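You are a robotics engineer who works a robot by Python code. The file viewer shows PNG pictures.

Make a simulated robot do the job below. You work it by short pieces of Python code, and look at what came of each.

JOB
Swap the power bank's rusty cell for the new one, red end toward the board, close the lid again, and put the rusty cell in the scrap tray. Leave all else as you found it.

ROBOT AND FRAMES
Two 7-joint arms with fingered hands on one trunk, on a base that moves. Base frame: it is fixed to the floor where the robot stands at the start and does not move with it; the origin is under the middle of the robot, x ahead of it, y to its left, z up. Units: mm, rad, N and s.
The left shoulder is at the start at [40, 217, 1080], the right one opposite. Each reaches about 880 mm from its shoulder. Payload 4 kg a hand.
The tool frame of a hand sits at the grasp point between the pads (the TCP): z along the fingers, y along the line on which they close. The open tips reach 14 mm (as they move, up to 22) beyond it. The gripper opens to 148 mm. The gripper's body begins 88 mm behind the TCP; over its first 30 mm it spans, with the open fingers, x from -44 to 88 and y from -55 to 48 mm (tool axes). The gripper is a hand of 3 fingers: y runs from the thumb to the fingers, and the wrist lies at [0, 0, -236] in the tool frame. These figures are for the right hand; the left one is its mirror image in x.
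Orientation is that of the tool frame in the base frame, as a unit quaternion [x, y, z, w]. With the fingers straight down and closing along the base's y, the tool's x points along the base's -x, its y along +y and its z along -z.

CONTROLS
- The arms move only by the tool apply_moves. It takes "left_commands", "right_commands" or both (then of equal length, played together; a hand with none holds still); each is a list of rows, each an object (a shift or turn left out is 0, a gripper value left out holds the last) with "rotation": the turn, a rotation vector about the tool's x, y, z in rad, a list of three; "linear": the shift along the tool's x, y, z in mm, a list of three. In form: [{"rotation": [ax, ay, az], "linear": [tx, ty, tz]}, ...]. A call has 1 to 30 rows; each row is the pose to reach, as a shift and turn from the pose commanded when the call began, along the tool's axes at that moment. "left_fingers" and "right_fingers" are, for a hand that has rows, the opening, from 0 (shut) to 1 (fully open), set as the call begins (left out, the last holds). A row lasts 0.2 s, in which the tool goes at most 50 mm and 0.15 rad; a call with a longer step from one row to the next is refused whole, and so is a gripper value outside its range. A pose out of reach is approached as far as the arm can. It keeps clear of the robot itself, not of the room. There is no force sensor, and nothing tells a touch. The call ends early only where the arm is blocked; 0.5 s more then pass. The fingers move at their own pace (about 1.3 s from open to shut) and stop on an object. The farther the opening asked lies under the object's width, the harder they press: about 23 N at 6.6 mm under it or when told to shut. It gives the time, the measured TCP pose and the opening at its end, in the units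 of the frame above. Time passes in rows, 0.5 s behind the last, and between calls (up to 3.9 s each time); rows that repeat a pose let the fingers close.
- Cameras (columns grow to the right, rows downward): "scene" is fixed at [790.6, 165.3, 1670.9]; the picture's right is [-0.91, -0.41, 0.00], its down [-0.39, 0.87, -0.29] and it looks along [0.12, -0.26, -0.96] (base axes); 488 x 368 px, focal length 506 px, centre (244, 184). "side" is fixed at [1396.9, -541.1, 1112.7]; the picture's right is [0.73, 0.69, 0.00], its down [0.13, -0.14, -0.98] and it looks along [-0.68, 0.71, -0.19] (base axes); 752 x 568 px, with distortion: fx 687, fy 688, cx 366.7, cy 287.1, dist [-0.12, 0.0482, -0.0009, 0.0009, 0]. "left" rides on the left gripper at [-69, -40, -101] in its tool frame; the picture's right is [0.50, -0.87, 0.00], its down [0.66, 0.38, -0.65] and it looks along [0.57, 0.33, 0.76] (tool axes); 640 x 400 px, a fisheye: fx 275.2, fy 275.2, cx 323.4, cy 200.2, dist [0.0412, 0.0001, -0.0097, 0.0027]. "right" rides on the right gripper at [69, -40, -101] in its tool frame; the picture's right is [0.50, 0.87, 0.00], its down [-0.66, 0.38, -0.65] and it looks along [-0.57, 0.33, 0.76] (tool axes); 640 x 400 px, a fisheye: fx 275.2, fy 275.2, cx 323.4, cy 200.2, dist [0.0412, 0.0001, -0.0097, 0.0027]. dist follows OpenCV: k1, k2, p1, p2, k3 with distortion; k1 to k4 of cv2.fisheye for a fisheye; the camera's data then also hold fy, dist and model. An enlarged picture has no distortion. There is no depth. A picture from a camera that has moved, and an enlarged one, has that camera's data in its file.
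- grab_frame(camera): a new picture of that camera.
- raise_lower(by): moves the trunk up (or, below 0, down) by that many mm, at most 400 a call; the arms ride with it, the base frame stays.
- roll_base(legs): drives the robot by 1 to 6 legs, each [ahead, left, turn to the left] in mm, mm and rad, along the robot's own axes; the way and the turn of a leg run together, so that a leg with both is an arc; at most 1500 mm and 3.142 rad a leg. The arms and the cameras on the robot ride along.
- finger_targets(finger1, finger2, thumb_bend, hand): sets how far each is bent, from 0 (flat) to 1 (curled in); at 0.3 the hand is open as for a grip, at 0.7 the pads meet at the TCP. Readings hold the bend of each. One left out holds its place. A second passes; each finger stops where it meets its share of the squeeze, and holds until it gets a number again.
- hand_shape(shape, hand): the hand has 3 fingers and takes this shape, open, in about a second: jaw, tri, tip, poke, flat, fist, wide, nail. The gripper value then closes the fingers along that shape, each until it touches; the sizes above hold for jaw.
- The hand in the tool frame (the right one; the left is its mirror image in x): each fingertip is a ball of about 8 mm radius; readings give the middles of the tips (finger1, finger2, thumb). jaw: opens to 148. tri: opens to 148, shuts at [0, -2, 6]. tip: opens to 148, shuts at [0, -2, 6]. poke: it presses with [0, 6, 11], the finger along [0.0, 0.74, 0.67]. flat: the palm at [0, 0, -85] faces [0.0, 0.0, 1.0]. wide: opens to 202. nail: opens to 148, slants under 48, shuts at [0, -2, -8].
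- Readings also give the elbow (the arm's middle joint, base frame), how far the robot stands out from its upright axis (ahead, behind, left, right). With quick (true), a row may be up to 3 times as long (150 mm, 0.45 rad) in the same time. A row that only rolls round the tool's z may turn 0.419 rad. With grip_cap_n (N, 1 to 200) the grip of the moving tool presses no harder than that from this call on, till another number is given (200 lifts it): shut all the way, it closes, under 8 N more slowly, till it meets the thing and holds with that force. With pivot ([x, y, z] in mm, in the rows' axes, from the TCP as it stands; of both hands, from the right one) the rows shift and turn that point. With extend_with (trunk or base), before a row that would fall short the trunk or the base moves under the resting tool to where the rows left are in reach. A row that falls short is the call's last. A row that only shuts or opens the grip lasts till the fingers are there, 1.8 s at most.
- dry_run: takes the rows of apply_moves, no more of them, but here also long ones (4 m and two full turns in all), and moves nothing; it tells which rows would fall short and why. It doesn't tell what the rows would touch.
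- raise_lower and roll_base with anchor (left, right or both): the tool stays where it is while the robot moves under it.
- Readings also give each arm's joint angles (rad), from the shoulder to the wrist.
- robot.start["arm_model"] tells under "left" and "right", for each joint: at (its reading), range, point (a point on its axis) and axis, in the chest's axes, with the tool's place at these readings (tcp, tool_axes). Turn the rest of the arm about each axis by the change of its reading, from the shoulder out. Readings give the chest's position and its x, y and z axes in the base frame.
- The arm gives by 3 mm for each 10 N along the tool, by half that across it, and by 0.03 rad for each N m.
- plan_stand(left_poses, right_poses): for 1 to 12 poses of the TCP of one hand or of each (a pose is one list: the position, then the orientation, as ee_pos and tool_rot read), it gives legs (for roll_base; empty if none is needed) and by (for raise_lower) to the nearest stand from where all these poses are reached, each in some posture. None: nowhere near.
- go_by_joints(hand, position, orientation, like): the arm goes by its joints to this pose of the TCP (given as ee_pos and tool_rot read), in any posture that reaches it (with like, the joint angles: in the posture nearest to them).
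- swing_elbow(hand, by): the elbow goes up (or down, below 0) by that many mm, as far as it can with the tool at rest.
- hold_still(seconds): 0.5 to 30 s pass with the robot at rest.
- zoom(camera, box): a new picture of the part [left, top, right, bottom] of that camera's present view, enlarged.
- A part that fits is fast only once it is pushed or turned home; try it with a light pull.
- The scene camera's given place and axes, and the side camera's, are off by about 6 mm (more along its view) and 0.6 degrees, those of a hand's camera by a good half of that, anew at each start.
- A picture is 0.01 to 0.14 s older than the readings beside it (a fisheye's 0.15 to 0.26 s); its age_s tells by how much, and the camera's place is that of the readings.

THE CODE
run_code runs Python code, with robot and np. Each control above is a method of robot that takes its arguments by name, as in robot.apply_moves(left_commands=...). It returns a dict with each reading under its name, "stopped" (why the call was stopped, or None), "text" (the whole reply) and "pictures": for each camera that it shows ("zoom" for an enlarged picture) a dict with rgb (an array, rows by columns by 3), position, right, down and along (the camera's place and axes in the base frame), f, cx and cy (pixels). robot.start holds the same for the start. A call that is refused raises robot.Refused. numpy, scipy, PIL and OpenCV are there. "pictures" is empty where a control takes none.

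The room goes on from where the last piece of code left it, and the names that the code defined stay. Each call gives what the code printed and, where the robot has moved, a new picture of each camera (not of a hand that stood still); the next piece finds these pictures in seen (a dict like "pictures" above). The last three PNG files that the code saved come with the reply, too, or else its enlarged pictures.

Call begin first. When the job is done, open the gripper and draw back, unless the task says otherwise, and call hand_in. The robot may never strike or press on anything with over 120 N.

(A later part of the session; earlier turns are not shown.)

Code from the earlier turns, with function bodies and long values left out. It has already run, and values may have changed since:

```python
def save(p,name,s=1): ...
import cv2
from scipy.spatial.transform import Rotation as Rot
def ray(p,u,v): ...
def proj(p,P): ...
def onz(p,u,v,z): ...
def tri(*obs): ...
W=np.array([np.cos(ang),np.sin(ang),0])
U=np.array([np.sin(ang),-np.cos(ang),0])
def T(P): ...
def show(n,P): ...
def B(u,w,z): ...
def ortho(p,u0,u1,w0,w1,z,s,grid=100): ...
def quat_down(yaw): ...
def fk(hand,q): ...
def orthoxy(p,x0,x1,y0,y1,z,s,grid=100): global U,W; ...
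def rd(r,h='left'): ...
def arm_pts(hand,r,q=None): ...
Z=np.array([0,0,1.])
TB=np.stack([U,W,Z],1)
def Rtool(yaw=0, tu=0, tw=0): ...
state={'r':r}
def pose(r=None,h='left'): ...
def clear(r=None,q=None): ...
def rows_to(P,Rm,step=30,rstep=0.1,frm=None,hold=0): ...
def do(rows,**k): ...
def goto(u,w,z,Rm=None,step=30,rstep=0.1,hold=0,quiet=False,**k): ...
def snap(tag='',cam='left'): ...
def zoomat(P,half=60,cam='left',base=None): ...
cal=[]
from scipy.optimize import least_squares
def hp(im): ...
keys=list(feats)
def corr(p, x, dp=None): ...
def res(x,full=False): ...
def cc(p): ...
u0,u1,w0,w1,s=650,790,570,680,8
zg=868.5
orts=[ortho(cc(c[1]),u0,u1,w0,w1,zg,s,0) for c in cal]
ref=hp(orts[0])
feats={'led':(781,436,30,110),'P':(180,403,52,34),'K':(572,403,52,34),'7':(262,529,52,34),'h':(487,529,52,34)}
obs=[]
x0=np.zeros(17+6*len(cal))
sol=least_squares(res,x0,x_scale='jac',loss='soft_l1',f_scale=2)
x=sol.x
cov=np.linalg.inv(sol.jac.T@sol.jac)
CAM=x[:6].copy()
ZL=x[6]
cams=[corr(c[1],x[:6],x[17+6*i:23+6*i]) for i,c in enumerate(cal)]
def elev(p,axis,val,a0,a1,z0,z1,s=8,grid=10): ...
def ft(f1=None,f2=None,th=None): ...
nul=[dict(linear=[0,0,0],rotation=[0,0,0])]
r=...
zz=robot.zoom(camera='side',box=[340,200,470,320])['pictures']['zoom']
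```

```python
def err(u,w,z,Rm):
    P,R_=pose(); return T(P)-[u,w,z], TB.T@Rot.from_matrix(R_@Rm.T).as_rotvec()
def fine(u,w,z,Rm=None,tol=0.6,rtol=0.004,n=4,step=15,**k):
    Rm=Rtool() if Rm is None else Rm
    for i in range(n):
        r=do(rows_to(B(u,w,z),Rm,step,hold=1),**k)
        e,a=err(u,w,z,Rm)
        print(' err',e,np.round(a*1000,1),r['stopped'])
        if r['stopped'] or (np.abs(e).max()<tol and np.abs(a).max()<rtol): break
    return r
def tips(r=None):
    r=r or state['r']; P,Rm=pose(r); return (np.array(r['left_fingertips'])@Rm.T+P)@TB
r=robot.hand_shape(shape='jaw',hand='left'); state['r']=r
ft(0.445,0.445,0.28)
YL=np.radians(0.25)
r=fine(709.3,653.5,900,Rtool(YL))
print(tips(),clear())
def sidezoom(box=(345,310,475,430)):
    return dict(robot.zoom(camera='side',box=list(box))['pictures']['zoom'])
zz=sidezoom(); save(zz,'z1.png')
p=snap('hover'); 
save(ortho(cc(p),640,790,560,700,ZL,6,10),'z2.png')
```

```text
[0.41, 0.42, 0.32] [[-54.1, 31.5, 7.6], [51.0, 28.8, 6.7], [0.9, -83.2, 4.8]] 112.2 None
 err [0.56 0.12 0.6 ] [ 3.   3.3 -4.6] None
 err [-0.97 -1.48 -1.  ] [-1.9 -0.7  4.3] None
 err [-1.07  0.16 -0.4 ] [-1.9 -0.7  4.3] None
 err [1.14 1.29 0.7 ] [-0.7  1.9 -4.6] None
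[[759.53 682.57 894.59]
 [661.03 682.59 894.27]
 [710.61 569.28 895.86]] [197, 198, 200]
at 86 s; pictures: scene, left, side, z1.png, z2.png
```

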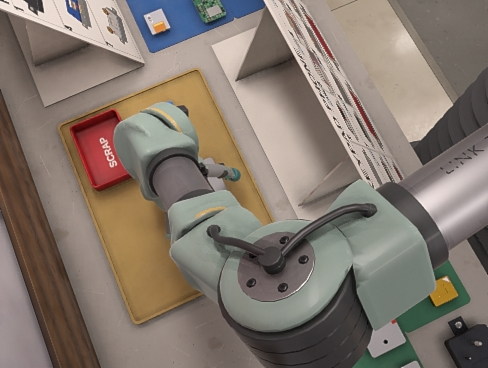

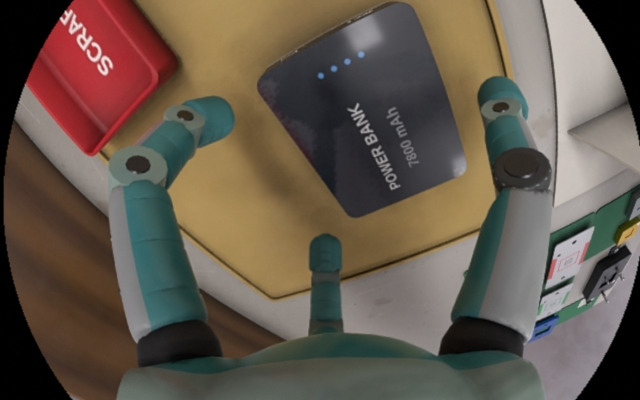

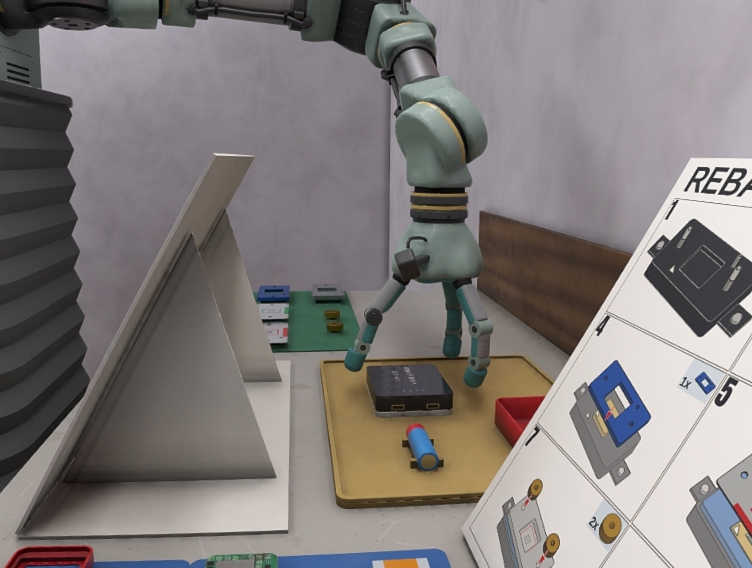

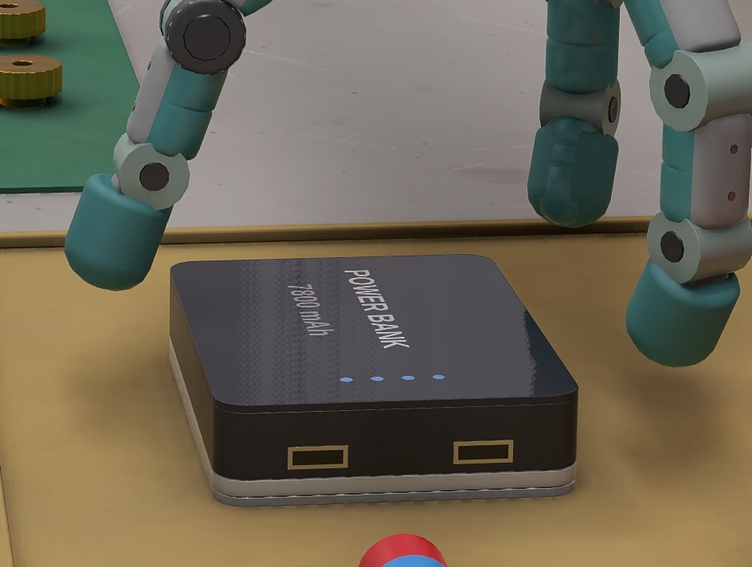

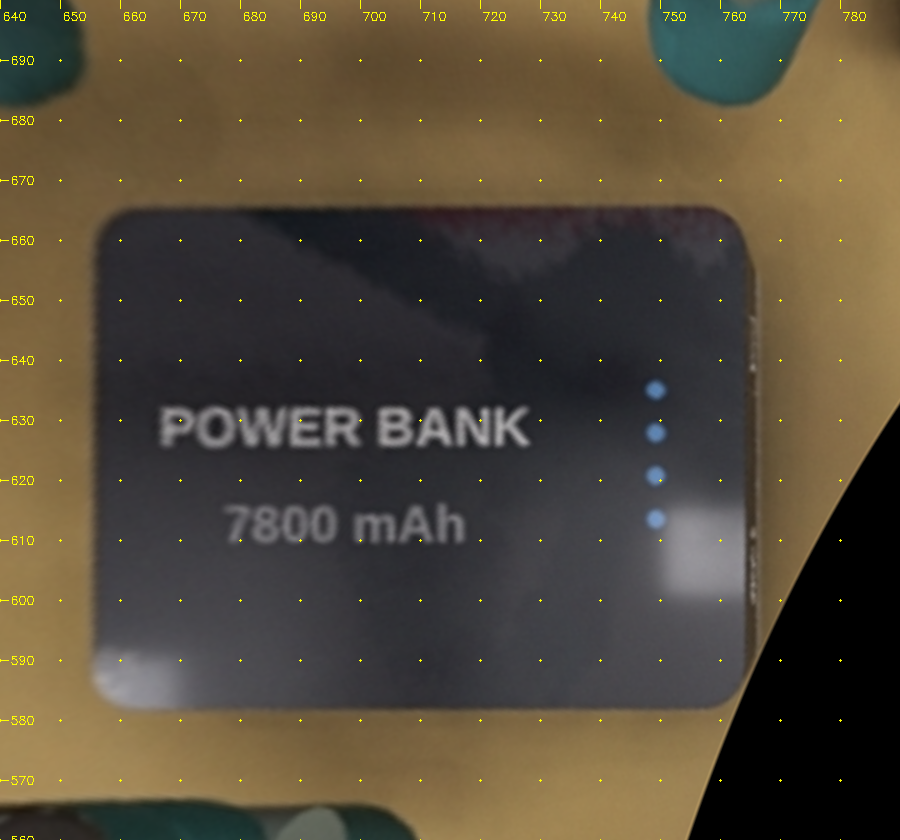

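```python
zh=zoomat(B(709,625,876),130,base=p)
save(ortho(cc(zh),640,790,560,700,ZL,6,10),'z2.png')
print(p['position'],zh['position'],T(pose()[0]), p['f'],p['dist'].tolist())
print(pose()[1].T@(p['position']-pose()[0]))
im=zz['rgb'].copy()
pts=list(tips())+[(747.7,636.1,876.2),(747.7,615.2,876.2),(762.2,600,859.3),(762.2,650,859.3)]
for t in pts:
    c=proj(zz,B(*t))[0]; cv2.circle(im,(int(c[0]),int(c[1])),3,(255,255,0),-1); print(c)
for t in tips():
    c=proj(zz,B(*t))[0]; cv2.circle(im,(int(c[0]),int(c[1])),int(8*zz['f']/((B(*t)-zz['position'])@zz['along'])),(255,255,0),1)
save(im,'z1.png',1.5)
im=p['rgb'].copy(); im=cv2.resize(im,None,fx=2,fy=2,interpolation=cv2.INTER_CUBIC)
for t in tips():
    c=proj(cc(p),B(*t))[0]*2+0.5; cv2.circle(im,(int(c[0]),int(c[1])),int(2*8*275/np.linalg.norm(B(*t)-cc(p)['position'])),(255,255,0),1)
save(im,'z3.png')
```

```text
[ 991.   -49.9 1002.3] [ 991.   -49.9 1002.3] [710.44 654.79 900.7 ] 275.2 [0.0412, 0.0001, -0.0097, 0.0027]
[ -68.97  -40.99 -101.7 ]
[682.34 311.04]
[581.74 185.86]
[137.42 252.73]
[457.28 381.13]
[362.41 384.2 ]
[301.46 484.74]
[532.02 476.62]
at 86 s; pictures: z2.png, z1.png, z3.png
```

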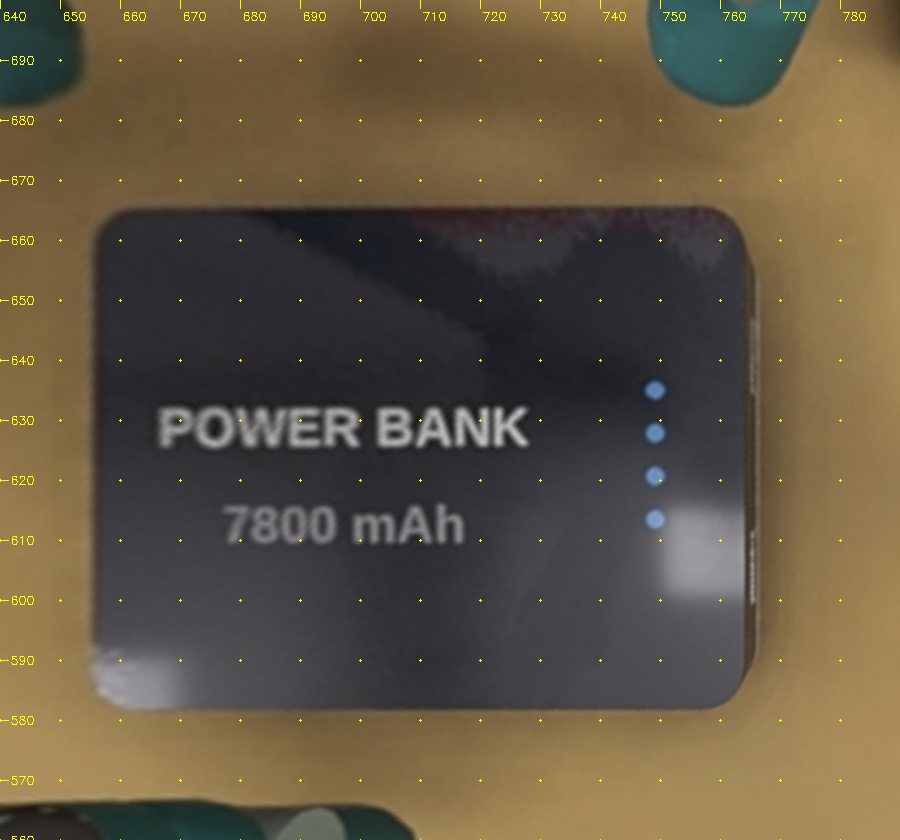

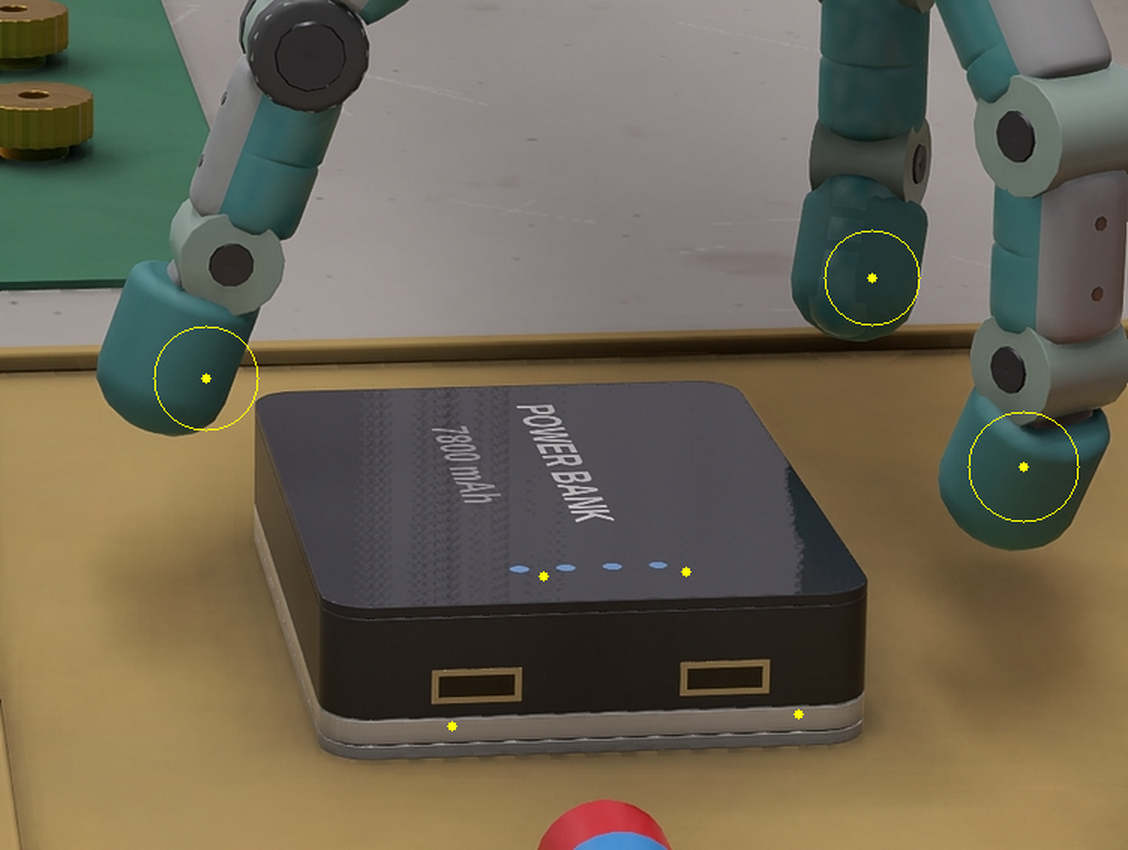

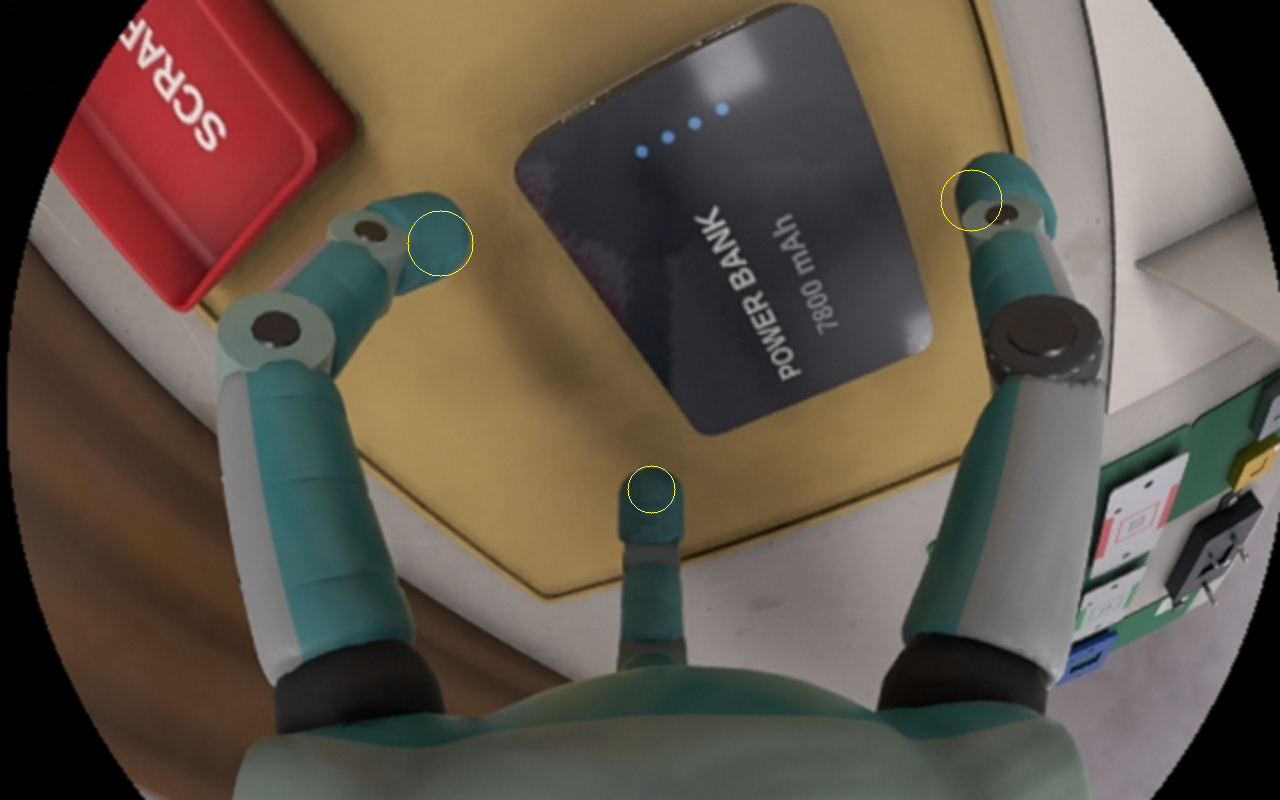

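```python
FP={k:np.array([x[7+2*j],x[8+2*j],ZL]) for j,k in enumerate(keys)}
REF=hp(ortho(cams[0],u0,u1,w0,w1,ZL,s,0))
def lidmatch(pc,z=None,du=0,dw=0,M=50):
    z=ZL if z is None else z
    g=hp(ortho(pc,u0+du,u1+du,w0+dw,w1+dw,z,s,0)); out={}
    for k in keys:
        x_=int(round((FP[k][0]-u0)*s)); y_=int(round((w1-FP[k][1])*s)); a,b=feats[k][2:]
        t=REF[y_-b:y_+b+1,x_-a:x_+a+1]
        m=cv2.matchTemplate(g[y_-b-M:y_+b+1+M,x_-a-M:x_+a+1+M],t,cv2.TM_CCOEFF_NORMED)
        _,mx,_,(X,Y)=cv2.minMaxLoc(m)
        if 0<X<2*M and 0<Y<2*M:
            dx=0.5*(m[Y,X-1]-m[Y,X+1])/(m[Y,X-1]-2*m[Y,X]+m[Y,X+1]); dy=0.5*(m[Y-1,X]-m[Y+1,X])/(m[Y-1,X]-2*m[Y,X]+m[Y+1,X])
            if mx>0.6: out[k]=proj(pc,B(FP[k][0]+du+(X+dx-M)/s,FP[k][1]+dw-(Y+dy-M)/s,z))[0]
    return out
LC=np.array([709.3,624.9,ZL])
def lidpose(pc,z=None,du=0,dw=0,M=50):
    m=lidmatch(pc,z,du,dw,M)
    def f(y):
        Rz=Rot.from_rotvec([0,0,y[3]]).as_matrix()
        return np.concatenate([proj(pc,B(*(Rz@(FP[k]-LC)+y[:3])))[0]-v for k,v in m.items()])
    so=least_squares(f,[LC[0]+du,LC[1]+dw,ZL if z is None else z,0],x_scale=[1,1,1,0.01])
    return so.x*[1,1,1,1000],len(m),round(float(so.fun.std()),2)
for i,c in enumerate(cal): print(i,T(c[1]['pose'][0]),lidpose(cc(c[1])))
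print('hover',lidpose(cc(zh)))
for zt in (930,960,930,900):
    r=goto(709.3,653.5,zt,Rtool(YL),hold=3,quiet=True)
    zh=zoomat(B(709,625,876),100)
    print(T(r['left_ee_pos']),r['trunk travel left (down, up)'],lidpose(cc(zh)))
    r=robot.hold_still(seconds=1); state['r']=r
    zh=zoomat(B(709,625,876),100)
    print('  ',T(r['left_ee_pos']),lidpose(cc(zh)))
```

```text
0 [719.23 621.59 978.9 ] (array([709.94, 625.  , 875.59,   0.12]), 5, 0.01)
1 [760.39 622.32 929.6 ] (array([709.15, 625.02, 875.63,   0.97]), 5, 0.11)
2 [791.17 639.36 961.3 ] (array([709.6 , 625.39, 876.66,  -0.68]), 5, 0.05)
3 [738.29 620.43 949.4 ] (array([709.38, 624.02, 876.21,   9.65]), 5, 0.08)
4 [746.5  618.17 949.8 ] (array([709.34, 625.32, 876.86,   1.9 ]), 5, 0.07)
5 [744.81 649.61 989.9 ] (array([709.2 , 624.7 , 876.53,  -1.48]), 5, 0.06)
6 [739.26 620.08 949.3 ] (array([708.6 , 624.42, 877.28,   2.04]), 5, 0.06)
7 [720.06 621.25 979.9 ] (array([709.66, 625.65, 876.32,   3.39]), 5, 0.03)
8 [698.47 620.59 941.6 ] (array([706.94, 624.08, 873.77,   0.47]), 5, 0.06)
9 [750.2  621.53 924.5 ] (array([709.78, 625.2 , 877.02,   0.1 ]), 5, 0.02)
10 [690.77 623.03 959.3 ] (array([709.97, 626.25, 877.29,   1.86]), 5, 0.04)
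11 [669.42 629.09 950.6 ] (array([708.04, 625.11, 877.96,  -3.59]), 5, 0.22)
12 [699.91 649.06 959.1 ] (array([709.79, 624.39, 876.67,   0.01]), 5, 0.05)
13 [719.28 626.54 971.2 ] (array([708.51, 624.77, 876.26,  -1.88]), 5, 0.03)
14 [730.91 640.14 959.3 ] (array([710.08, 624.99, 876.3 ,   0.32]), 5, 0.07)
15 [760.35 624.95 957.8 ] (array([710.08, 624.65, 876.64,  -7.1 ]), 5, 0.05)
16 [719.9  618.99 970.8 ] (array([708.7 , 624.88, 876.47,  -1.71]), 5, 0.02)
17 [720.76 620.13 971.5 ] (array([709.94, 624.74, 878.12,  -5.77]), 5, 0.2)
hover (array([711.55, 623.4 , 880.08,  -3.01]), 5, 0.03)
[709.   652.48 928.7 ] [-490.0, 15.0] (array([710.7 , 624.98, 876.51,   0.01]), 5, 0.03)
   [707.42 651.09 929.3 ] (array([710.08, 624.43, 877.02,  -0.08]), 5, 0.04)
[710.19 654.31 959.7 ] [-490.0, 15.0] (array([710.6 , 624.76, 876.02,  -0.96]), 5, 0.03)
   [710.12 654.24 959.8 ] (array([710.29, 624.27, 876.19,  -1.36]), 5, 0.03)
[709.57 653.5  930.  ] [-495.0, 11.0] (array([708.73, 623.19, 877.53,  -0.05]), 5, 0.05)
   [709.8 653.7 929.9] (array([709.24, 623.76, 877.14,   0.15]), 5, 0.04)
[707.97 652.9  899.6 ] [-495.0, 11.0] (array([709.73, 623.19, 877.34,   0.65]), 5, 0.07)
   [708.13 653.17 899.5 ] (array([710.39, 623.55, 877.07,   0.68]), 5, 0.05)
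at 94 s; pictures: scene, side, 145_zoom.png, 148_zoom.png, 151_zoom.png
```

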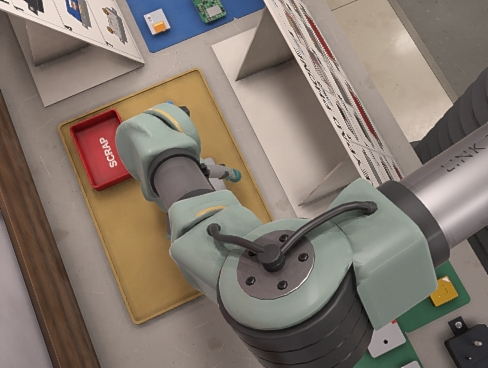

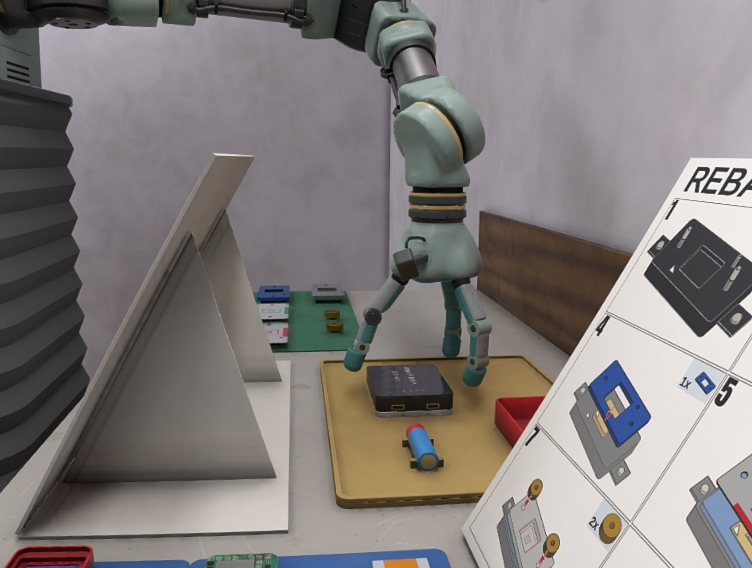

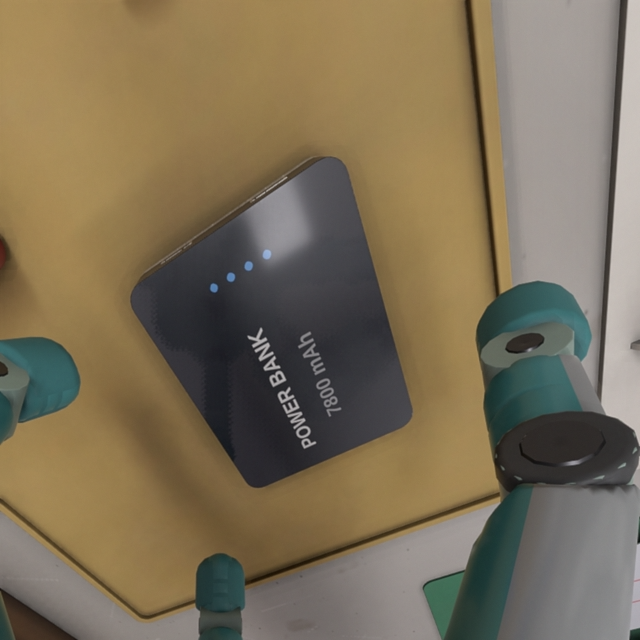

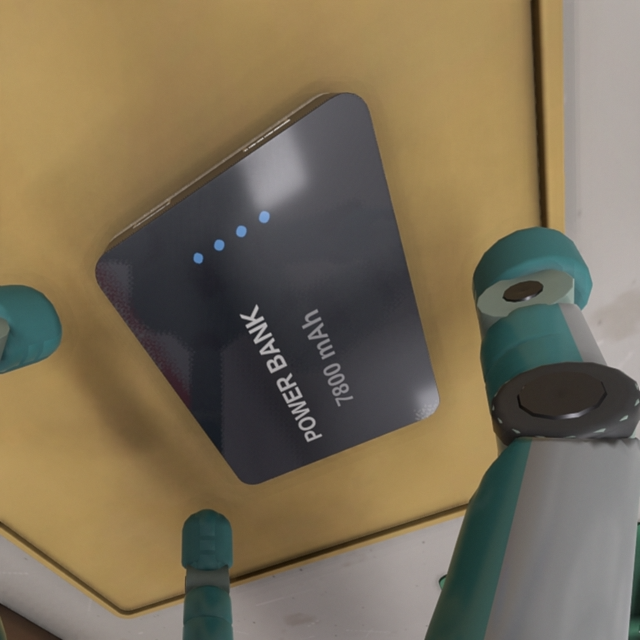

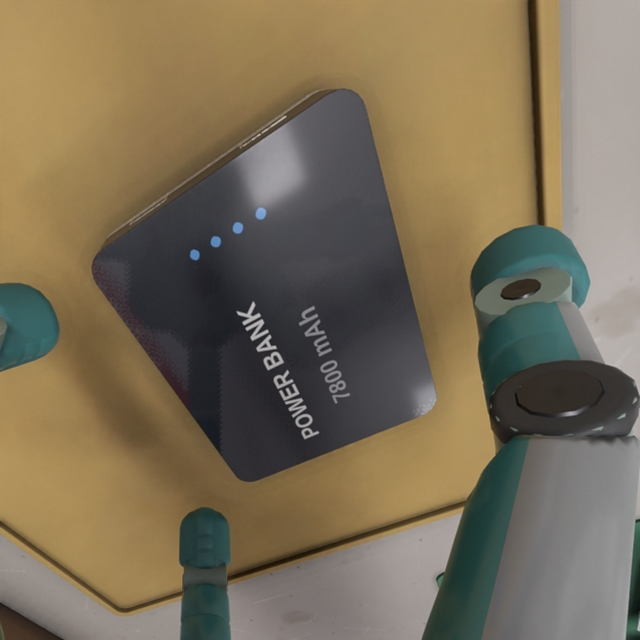

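```python
def settle(t=0.6):
    r=robot.hold_still(seconds=t); state['r']=r; return r
r=goto(709.6,651.5,885,Rtool(YL),step=8,hold=2,quiet=True); settle()
r=goto(709.6,651.5,876.5,Rtool(YL),step=4,hold=2); r=settle()
print(tips())
zz=sidezoom(); save(zz,'z1.png')
zh=zoomat(B(709,625,876),120); print(lidpose(cc(zh))); save(zh,'z2.png')
```

```text
t 96.6 stopped None | robot [398.1, -315.2, -0.725] uw [507.2   24.18] trunk [-495.0, 11.0]
left tcp uwz [707.71 650.15 877.2 ] y [-0.002, 1.0, -0.005] z [0.004, -0.005, -1.0] grip 109.4 elbow [ 510.81  606.31 1312.3 ] q [1.499, 1.74, -2.278, 1.646, -1.866, 0.918, -1.883]
clear [200, 190, 196]
[[756.84 677.98 871.39]
 [658.35 677.75 870.38]
 [708.2  564.57 872.5 ]]
(array([709.91, 625.08, 878.55,  -0.89]), 5, 0.06)
at 97 s; pictures: scene, left, side, z1.png, z2.png
```

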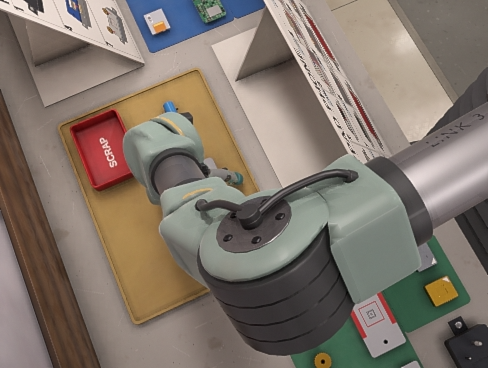

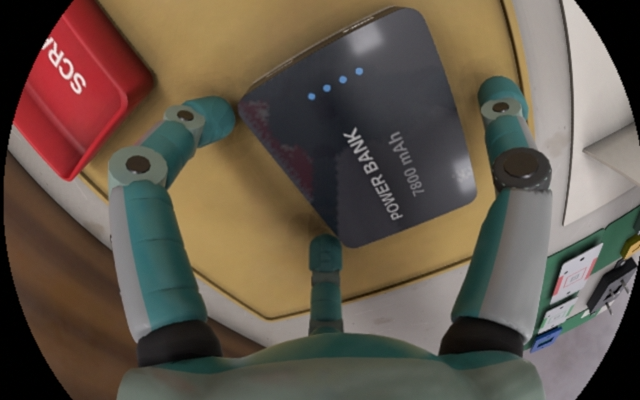

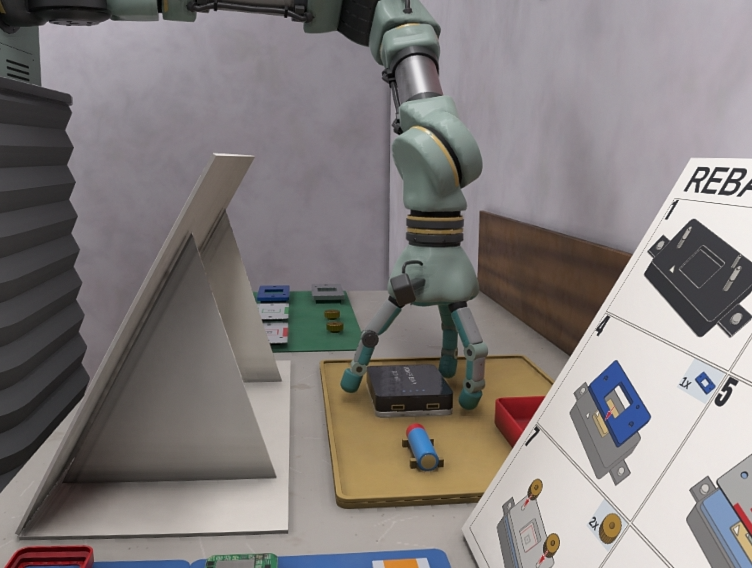

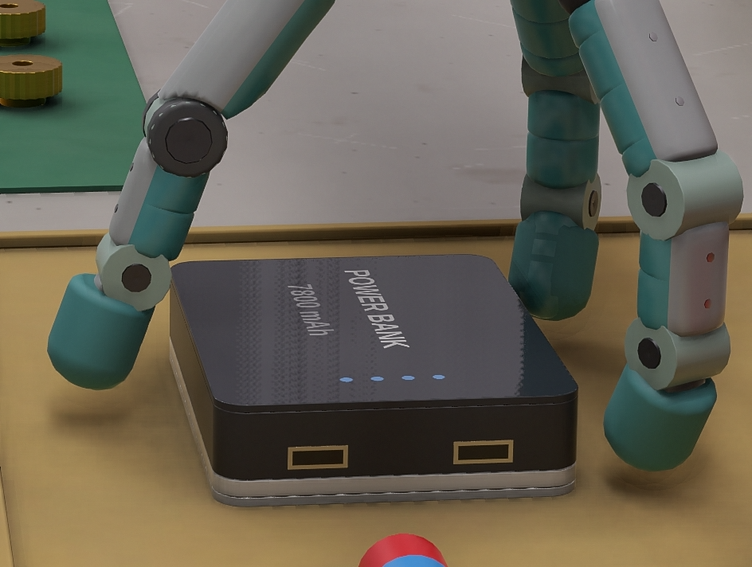

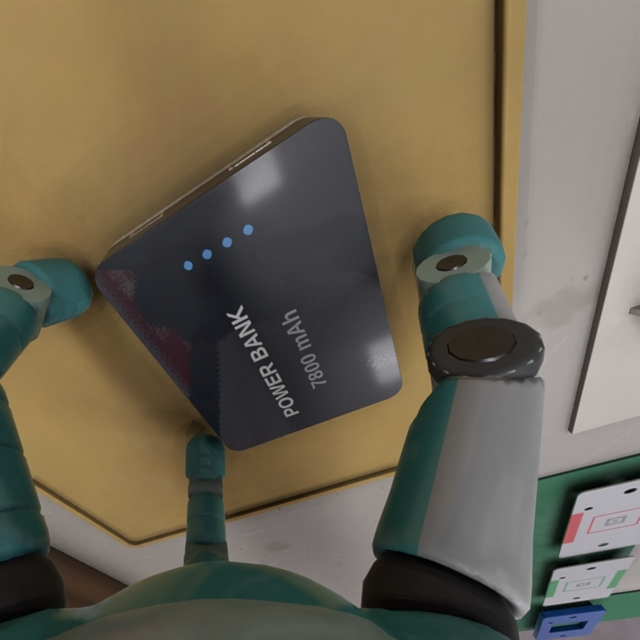

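```python
def nudge(du=0,dw=0,dz=0,ru=0,rw=0,rz=0,n=1,hold=1,**k):
    P,Rm=pose(); d=Rm.T@(TB@np.array([du,dw,dz],float)); a=Rm.T@(TB@np.array([ru,rw,rz],float))
    rows=[dict(linear=(d*(i+1)/n).tolist(),rotation=(a*(i+1)/n).tolist()) for i in range(n)]
    return do(rows+[rows[-1]]*hold,**k)
r=nudge(2,1.5,0); rd(r)
ft(0.475,0.475,0.315); print(tips())
zh=zoomat(B(709,625,876),120); print(lidpose(cc(zh)))
ft(0.6,0.6,0.42); r=settle(1); print(r['left_bend'],r['left_fingertips']); rd(r); print(tips())
zz=sidezoom(); save(zz,'z1.png')
zh=zoomat(B(709,625,876),120); print(lidpose(cc(zh))); save(zh,'z2.png')
```

```text
t 97.8 stopped None | robot [398.1, -315.2, -0.725] uw [507.2   24.18] trunk [-495.0, 11.0]
left tcp uwz [711.63 652.51 876.3 ] y [-0.002, 1.0, -0.005] z [0.004, -0.005, -1.0] grip 109.4 elbow [ 513.98  609.21 1311.6 ] q [1.456, 1.723, -2.253, 1.634, -1.84, 0.897, -1.881]
[0.47, 0.47, 0.32] [[-43.9, 25.7, 5.6], [44.2, 24.8, 5.9], [-0.6, -82.8, 6.1]] 102.0 None
[[755.22 678.46 870.87]
 [667.13 677.35 870.11]
 [712.18 569.86 870.4 ]]
(array([708.92, 624.55, 877.68,   0.29]), 5, 0.07)
[0.55, 0.55, 0.4] [[-29.2, 19.1, 8.1], [28.0, 18.5, 7.1], [-0.5, -73.0, 5.4]] 81.0 None
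[0.55, 0.55, 0.4] [[-29.2, 19.1, 8.1], [29.0, 18.5, 8.4], [-0.5, -73.0, 5.4]]
t 101.1 stopped None | robot [398.1, -315.2, -0.725] uw [507.2   24.18] trunk [-499.0, 7.0]
left tcp uwz [710.59 651.87 878.2 ] y [-0.002, 1.0, -0.001] z [0.003, -0.001, -1.0] grip 81.1 elbow [ 513.98  609.21 1311.6 ] q [1.456, 1.724, -2.25, 1.635, -1.848, 0.899, -1.876]
[[739.77 671.03 870.15]
 [681.57 670.29 869.7 ]
 [711.28 578.87 872.89]]
(array([709.42, 624.56, 879.45,  -0.9 ]), 5, 0.2)
at 101 s; pictures: scene, left, side, z1.png, z2.png
```

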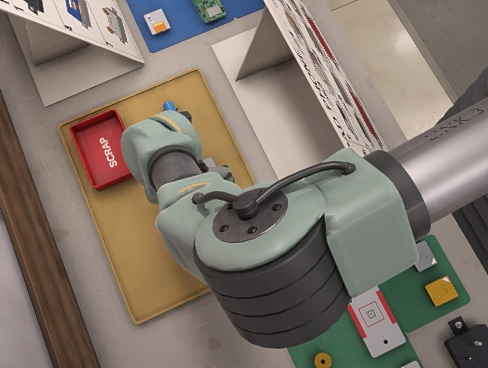

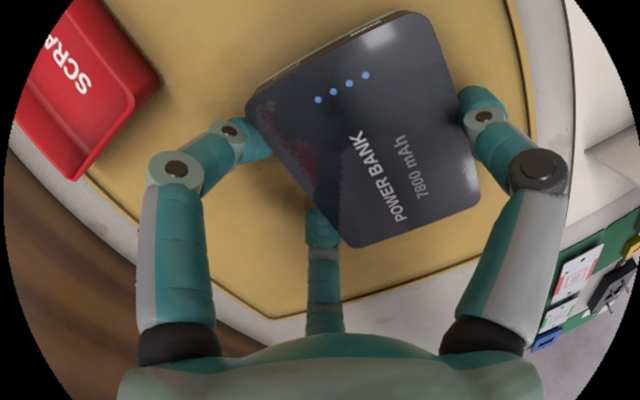

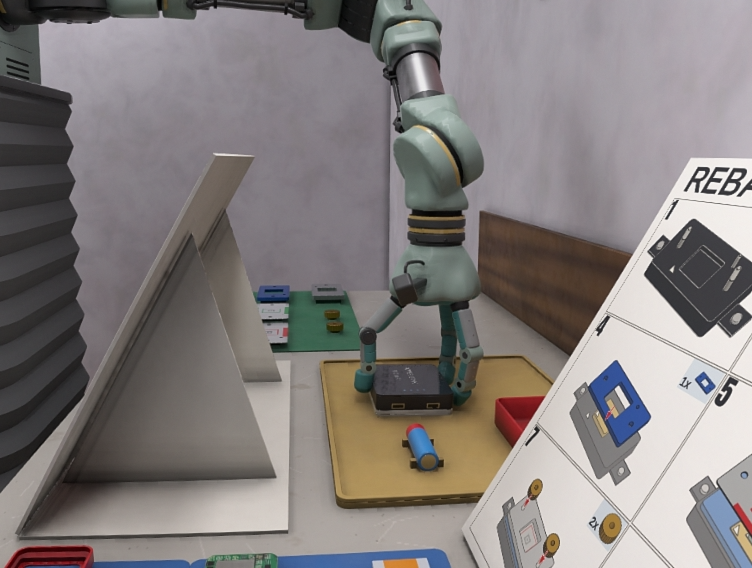

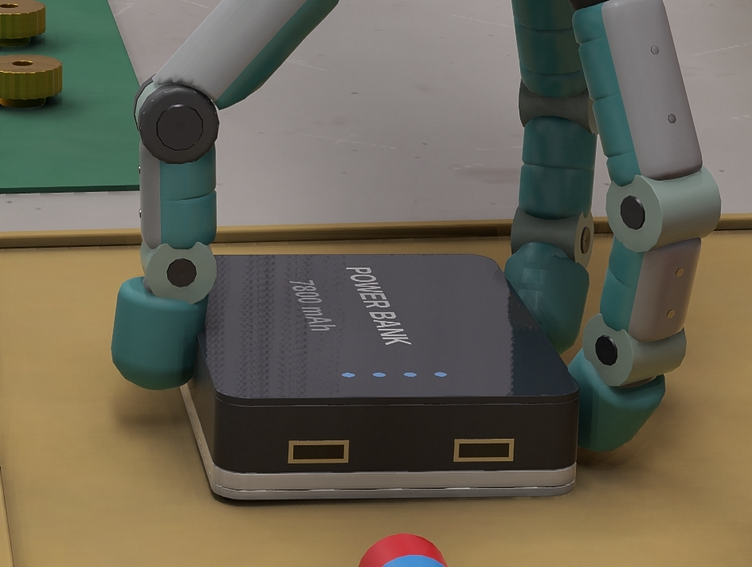

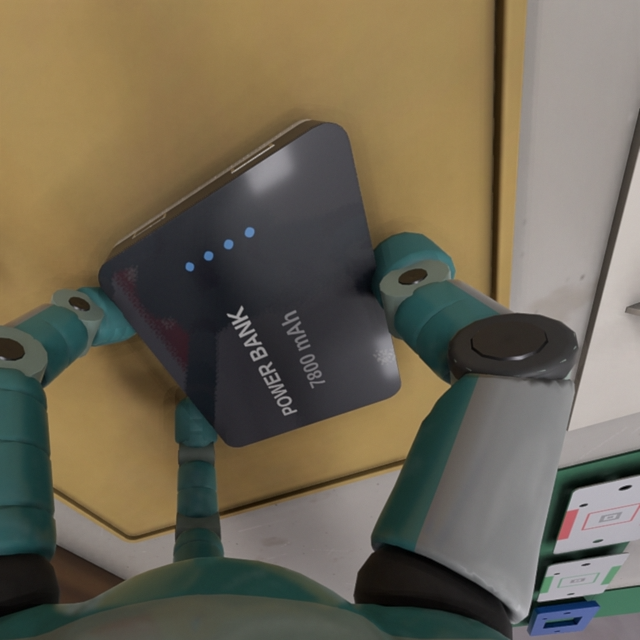

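```python
r=nudge(0,0,5,n=5,hold=2); r=settle(1.5); rd(r)
zz=sidezoom(); save(zz,'z1.png')
zh=zoomat(B(709,625,882),120); print(lidpose(cc(zh),z=884)); print(tips())
```

```text
t 104.1 stopped None | robot [398.1, -315.2, -0.725] uw [507.2   24.18] trunk [-499.0, 7.0]
left tcp uwz [710.89 653.06 880.2 ] y [-0.002, 1.0, -0.005] z [0.004, -0.005, -1.0] grip 81.1 elbow [ 515.06  604.18 1317.9 ] q [1.405, 1.723, -2.206, 1.634, -1.833, 0.89, -1.883]
(array([709.7 , 626.1 , 881.13,   1.39]), 5, 0.34)
[[740.07 672.18 872.12]
 [681.88 671.45 871.59]
 [711.58 580.03 875.16]]
at 104 s; pictures: scene, left, side, z1.png
```

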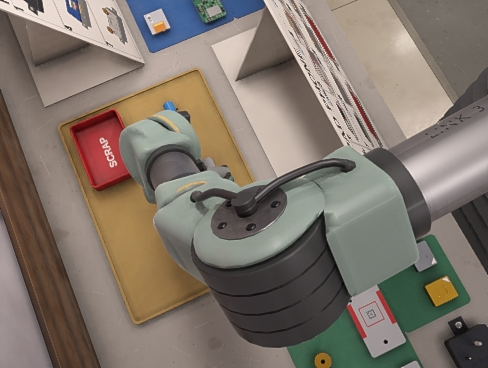

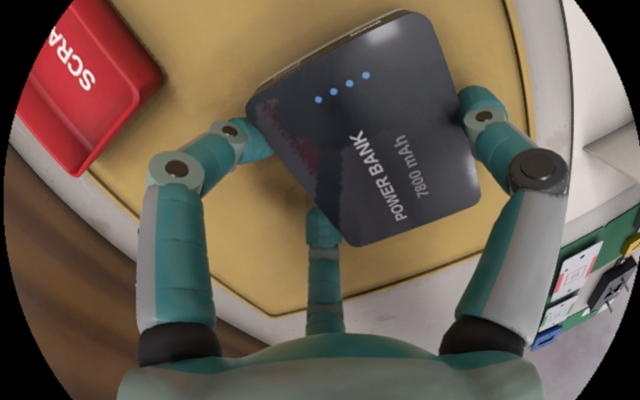

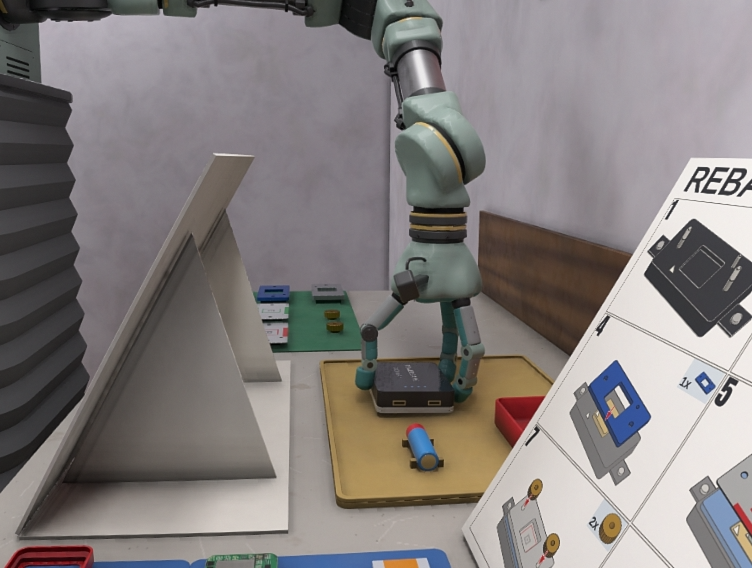

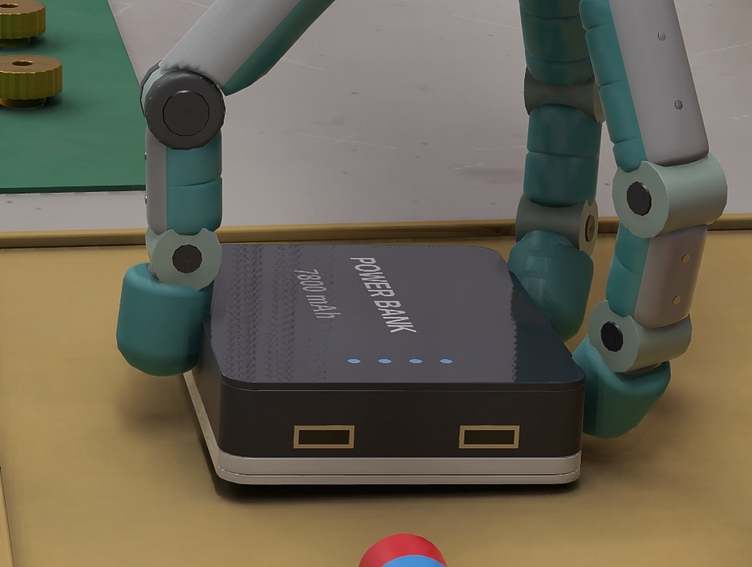

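```python
r=nudge(0,-0.8,-5,n=5,hold=2); r=settle(0.6); rd(r)
zz0=sidezoom()
ft(0.53,0.53,0.36); ft(0.47,0.47,0.31); r=settle(0.6)
zz=sidezoom(); save(np.hstack([zz0['rgb'],zz['rgb']]),'z1.png')
zh=zoomat(B(709,625,877),120); print(lidpose(cc(zh))); print(tips()); rd(r)
```

```text
t 106.2 stopped None | robot [398.1, -315.2, -0.725] uw [507.2   24.18] trunk [-499.0, 7.0]
left tcp uwz [711.58 651.8  876.7 ] y [-0.002, 1.0, -0.001] z [0.003, -0.001, -1.0] grip 81.1 elbow [ 520.52  606.29 1317.1 ] q [1.4, 1.712, -2.215, 1.628, -1.829, 0.874, -1.871]
[0.53, 0.53, 0.37] [[-34.1, 20.1, 5.4], [34.2, 20.2, 6.3], [-0.2, -75.6, 4.4]] 87.6 None
[0.47, 0.47, 0.32] [[-43.4, 25.9, 5.7], [43.6, 25.1, 6.5], [0.4, -83.0, 6.1]] 101.8 None
(array([710.  , 624.1 , 877.57,  -1.14]), 5, 0.06)
[[754.7  678.48 869.76]
 [667.71 677.69 868.68]
 [712.18 569.09 870.36]]
t 109.5 stopped None | robot [398.1, -315.2, -0.725] uw [507.2   24.18] trunk [-499.0, 7.0]
left tcp uwz [711.28 652.6  875.4 ] y [0.0, 1.0, -0.003] z [0.003, -0.003, -1.0] grip 102.7 elbow [ 521.46  605.51 1318.3 ] q [1.4, 1.71, -2.218, 1.627, -1.82, 0.871, -1.874]
at 110 s; pictures: scene, left, side, z1.png
```

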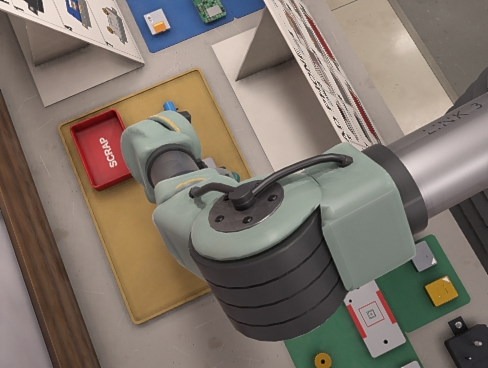

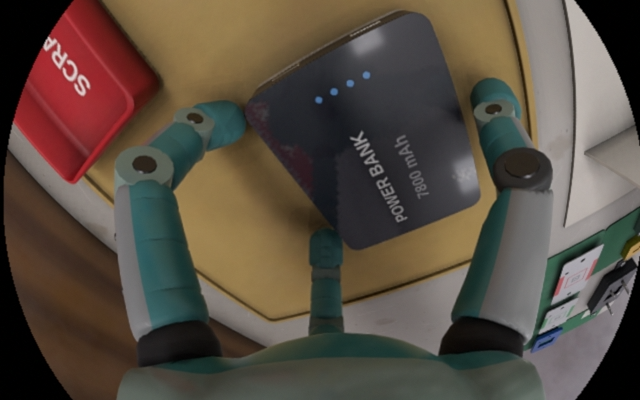

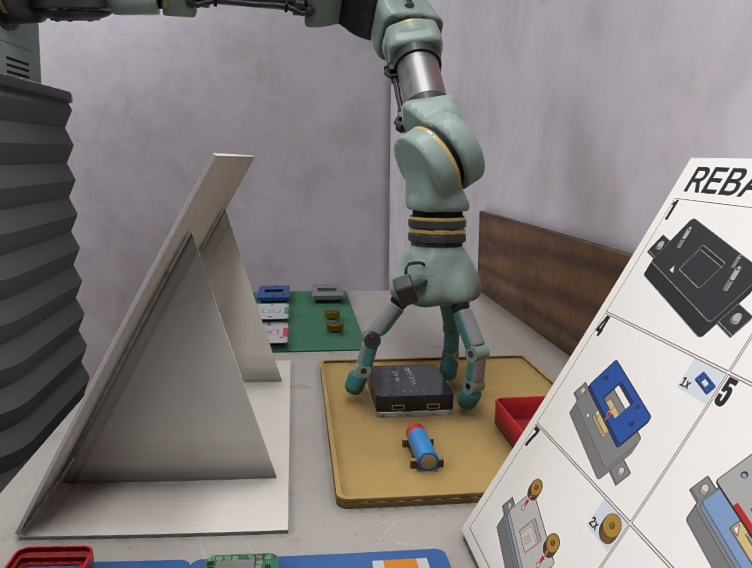

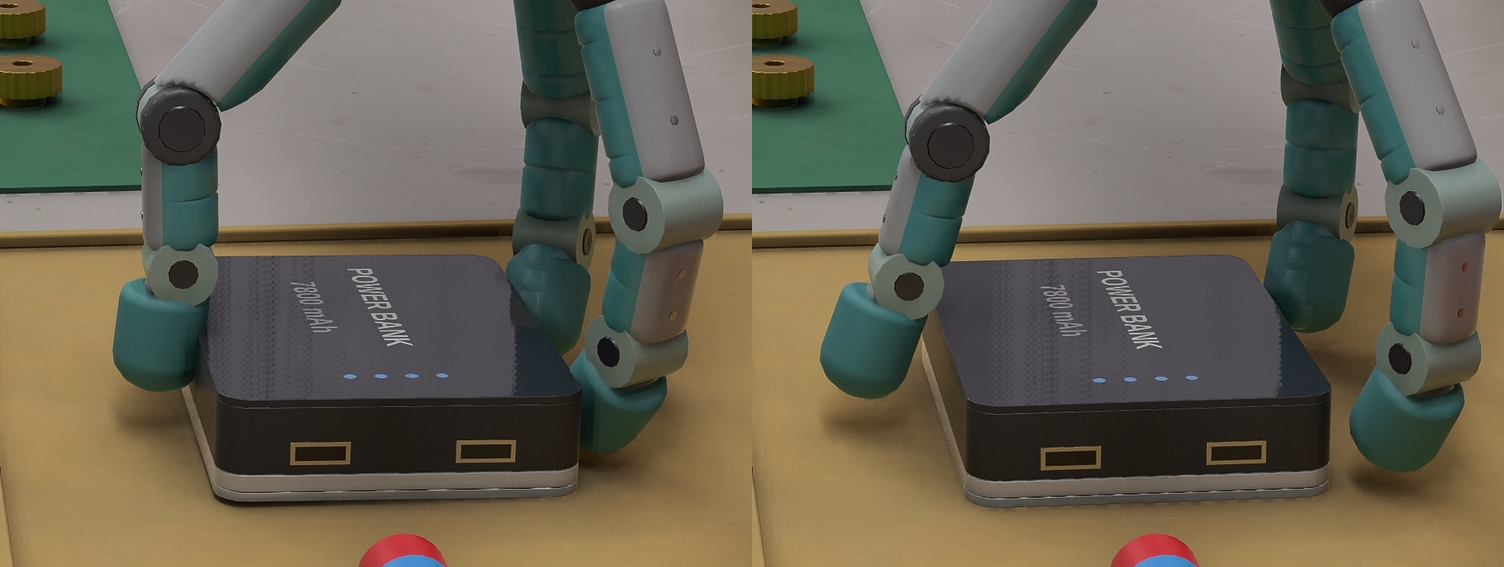

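```python
r=nudge(-1,0,2.5,n=2,hold=2,grip_cap_n=4); rd(r)
ft(0.51,0.51,0.34); print(tips())
ft(0.55,0.55,0.39); r=settle(1); print(r['left_bend'],r['left_grip_width']); print(tips())
zz0=sidezoom()
r=nudge(0,0,6,n=6,hold=2); r=settle(1.5); rd(r); print(tips())
zz=sidezoom(); save(np.hstack([zz0['rgb'],zz['rgb']]),'z1.png')
```

```text
t 110.6 stopped None | robot [398.1, -315.2, -0.725] uw [507.2   24.18] trunk [-499.0, 7.0]
left tcp uwz [711.23 650.83 879.7 ] y [0.0, 1.0, -0.003] z [0.003, -0.003, -1.0] grip 104.2 elbow [ 516.53  607.05 1318.8 ] q [1.4, 1.719, -2.208, 1.634, -1.827, 0.883, -1.878]
[0.51, 0.51, 0.32] [[-37.3, 22.5, 6.0], [37.5, 21.7, 6.6], [-0.2, -85.1, 4.2]] 98.9 None
[[748.55 673.31 873.75]
 [673.76 672.52 872.91]
 [711.43 565.72 875.76]]
[0.55, 0.55, 0.34] [[-31.5, 17.8, 5.9], [31.2, 17.9, 6.1], [-0.8, -81.5, 4.7]] 88.0 None
[0.55, 0.55, 0.35] 87.1
[[742.31 668.07 873.45]
 [680.01 669.08 873.34]
 [711.68 571.28 874.94]]
t 117.5 stopped None | robot [398.1, -315.2, -0.725] uw [507.2   24.18] trunk [-499.0, 7.0]
left tcp uwz [710.73 651.86 885.7 ] y [0.0, 1.0, -0.004] z [0.006, -0.004, -1.0] grip 82.0 elbow [ 509.58  605.9  1318.7 ] q [1.398, 1.735, -2.183, 1.648, -1.841, 0.909, -1.887]
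[[742.68 671.33 878.9 ]
 [679.78 671.14 878.94]
 [710.45 579.14 881.  ]]
at 118 s; pictures: scene, left, side, z1.png
```

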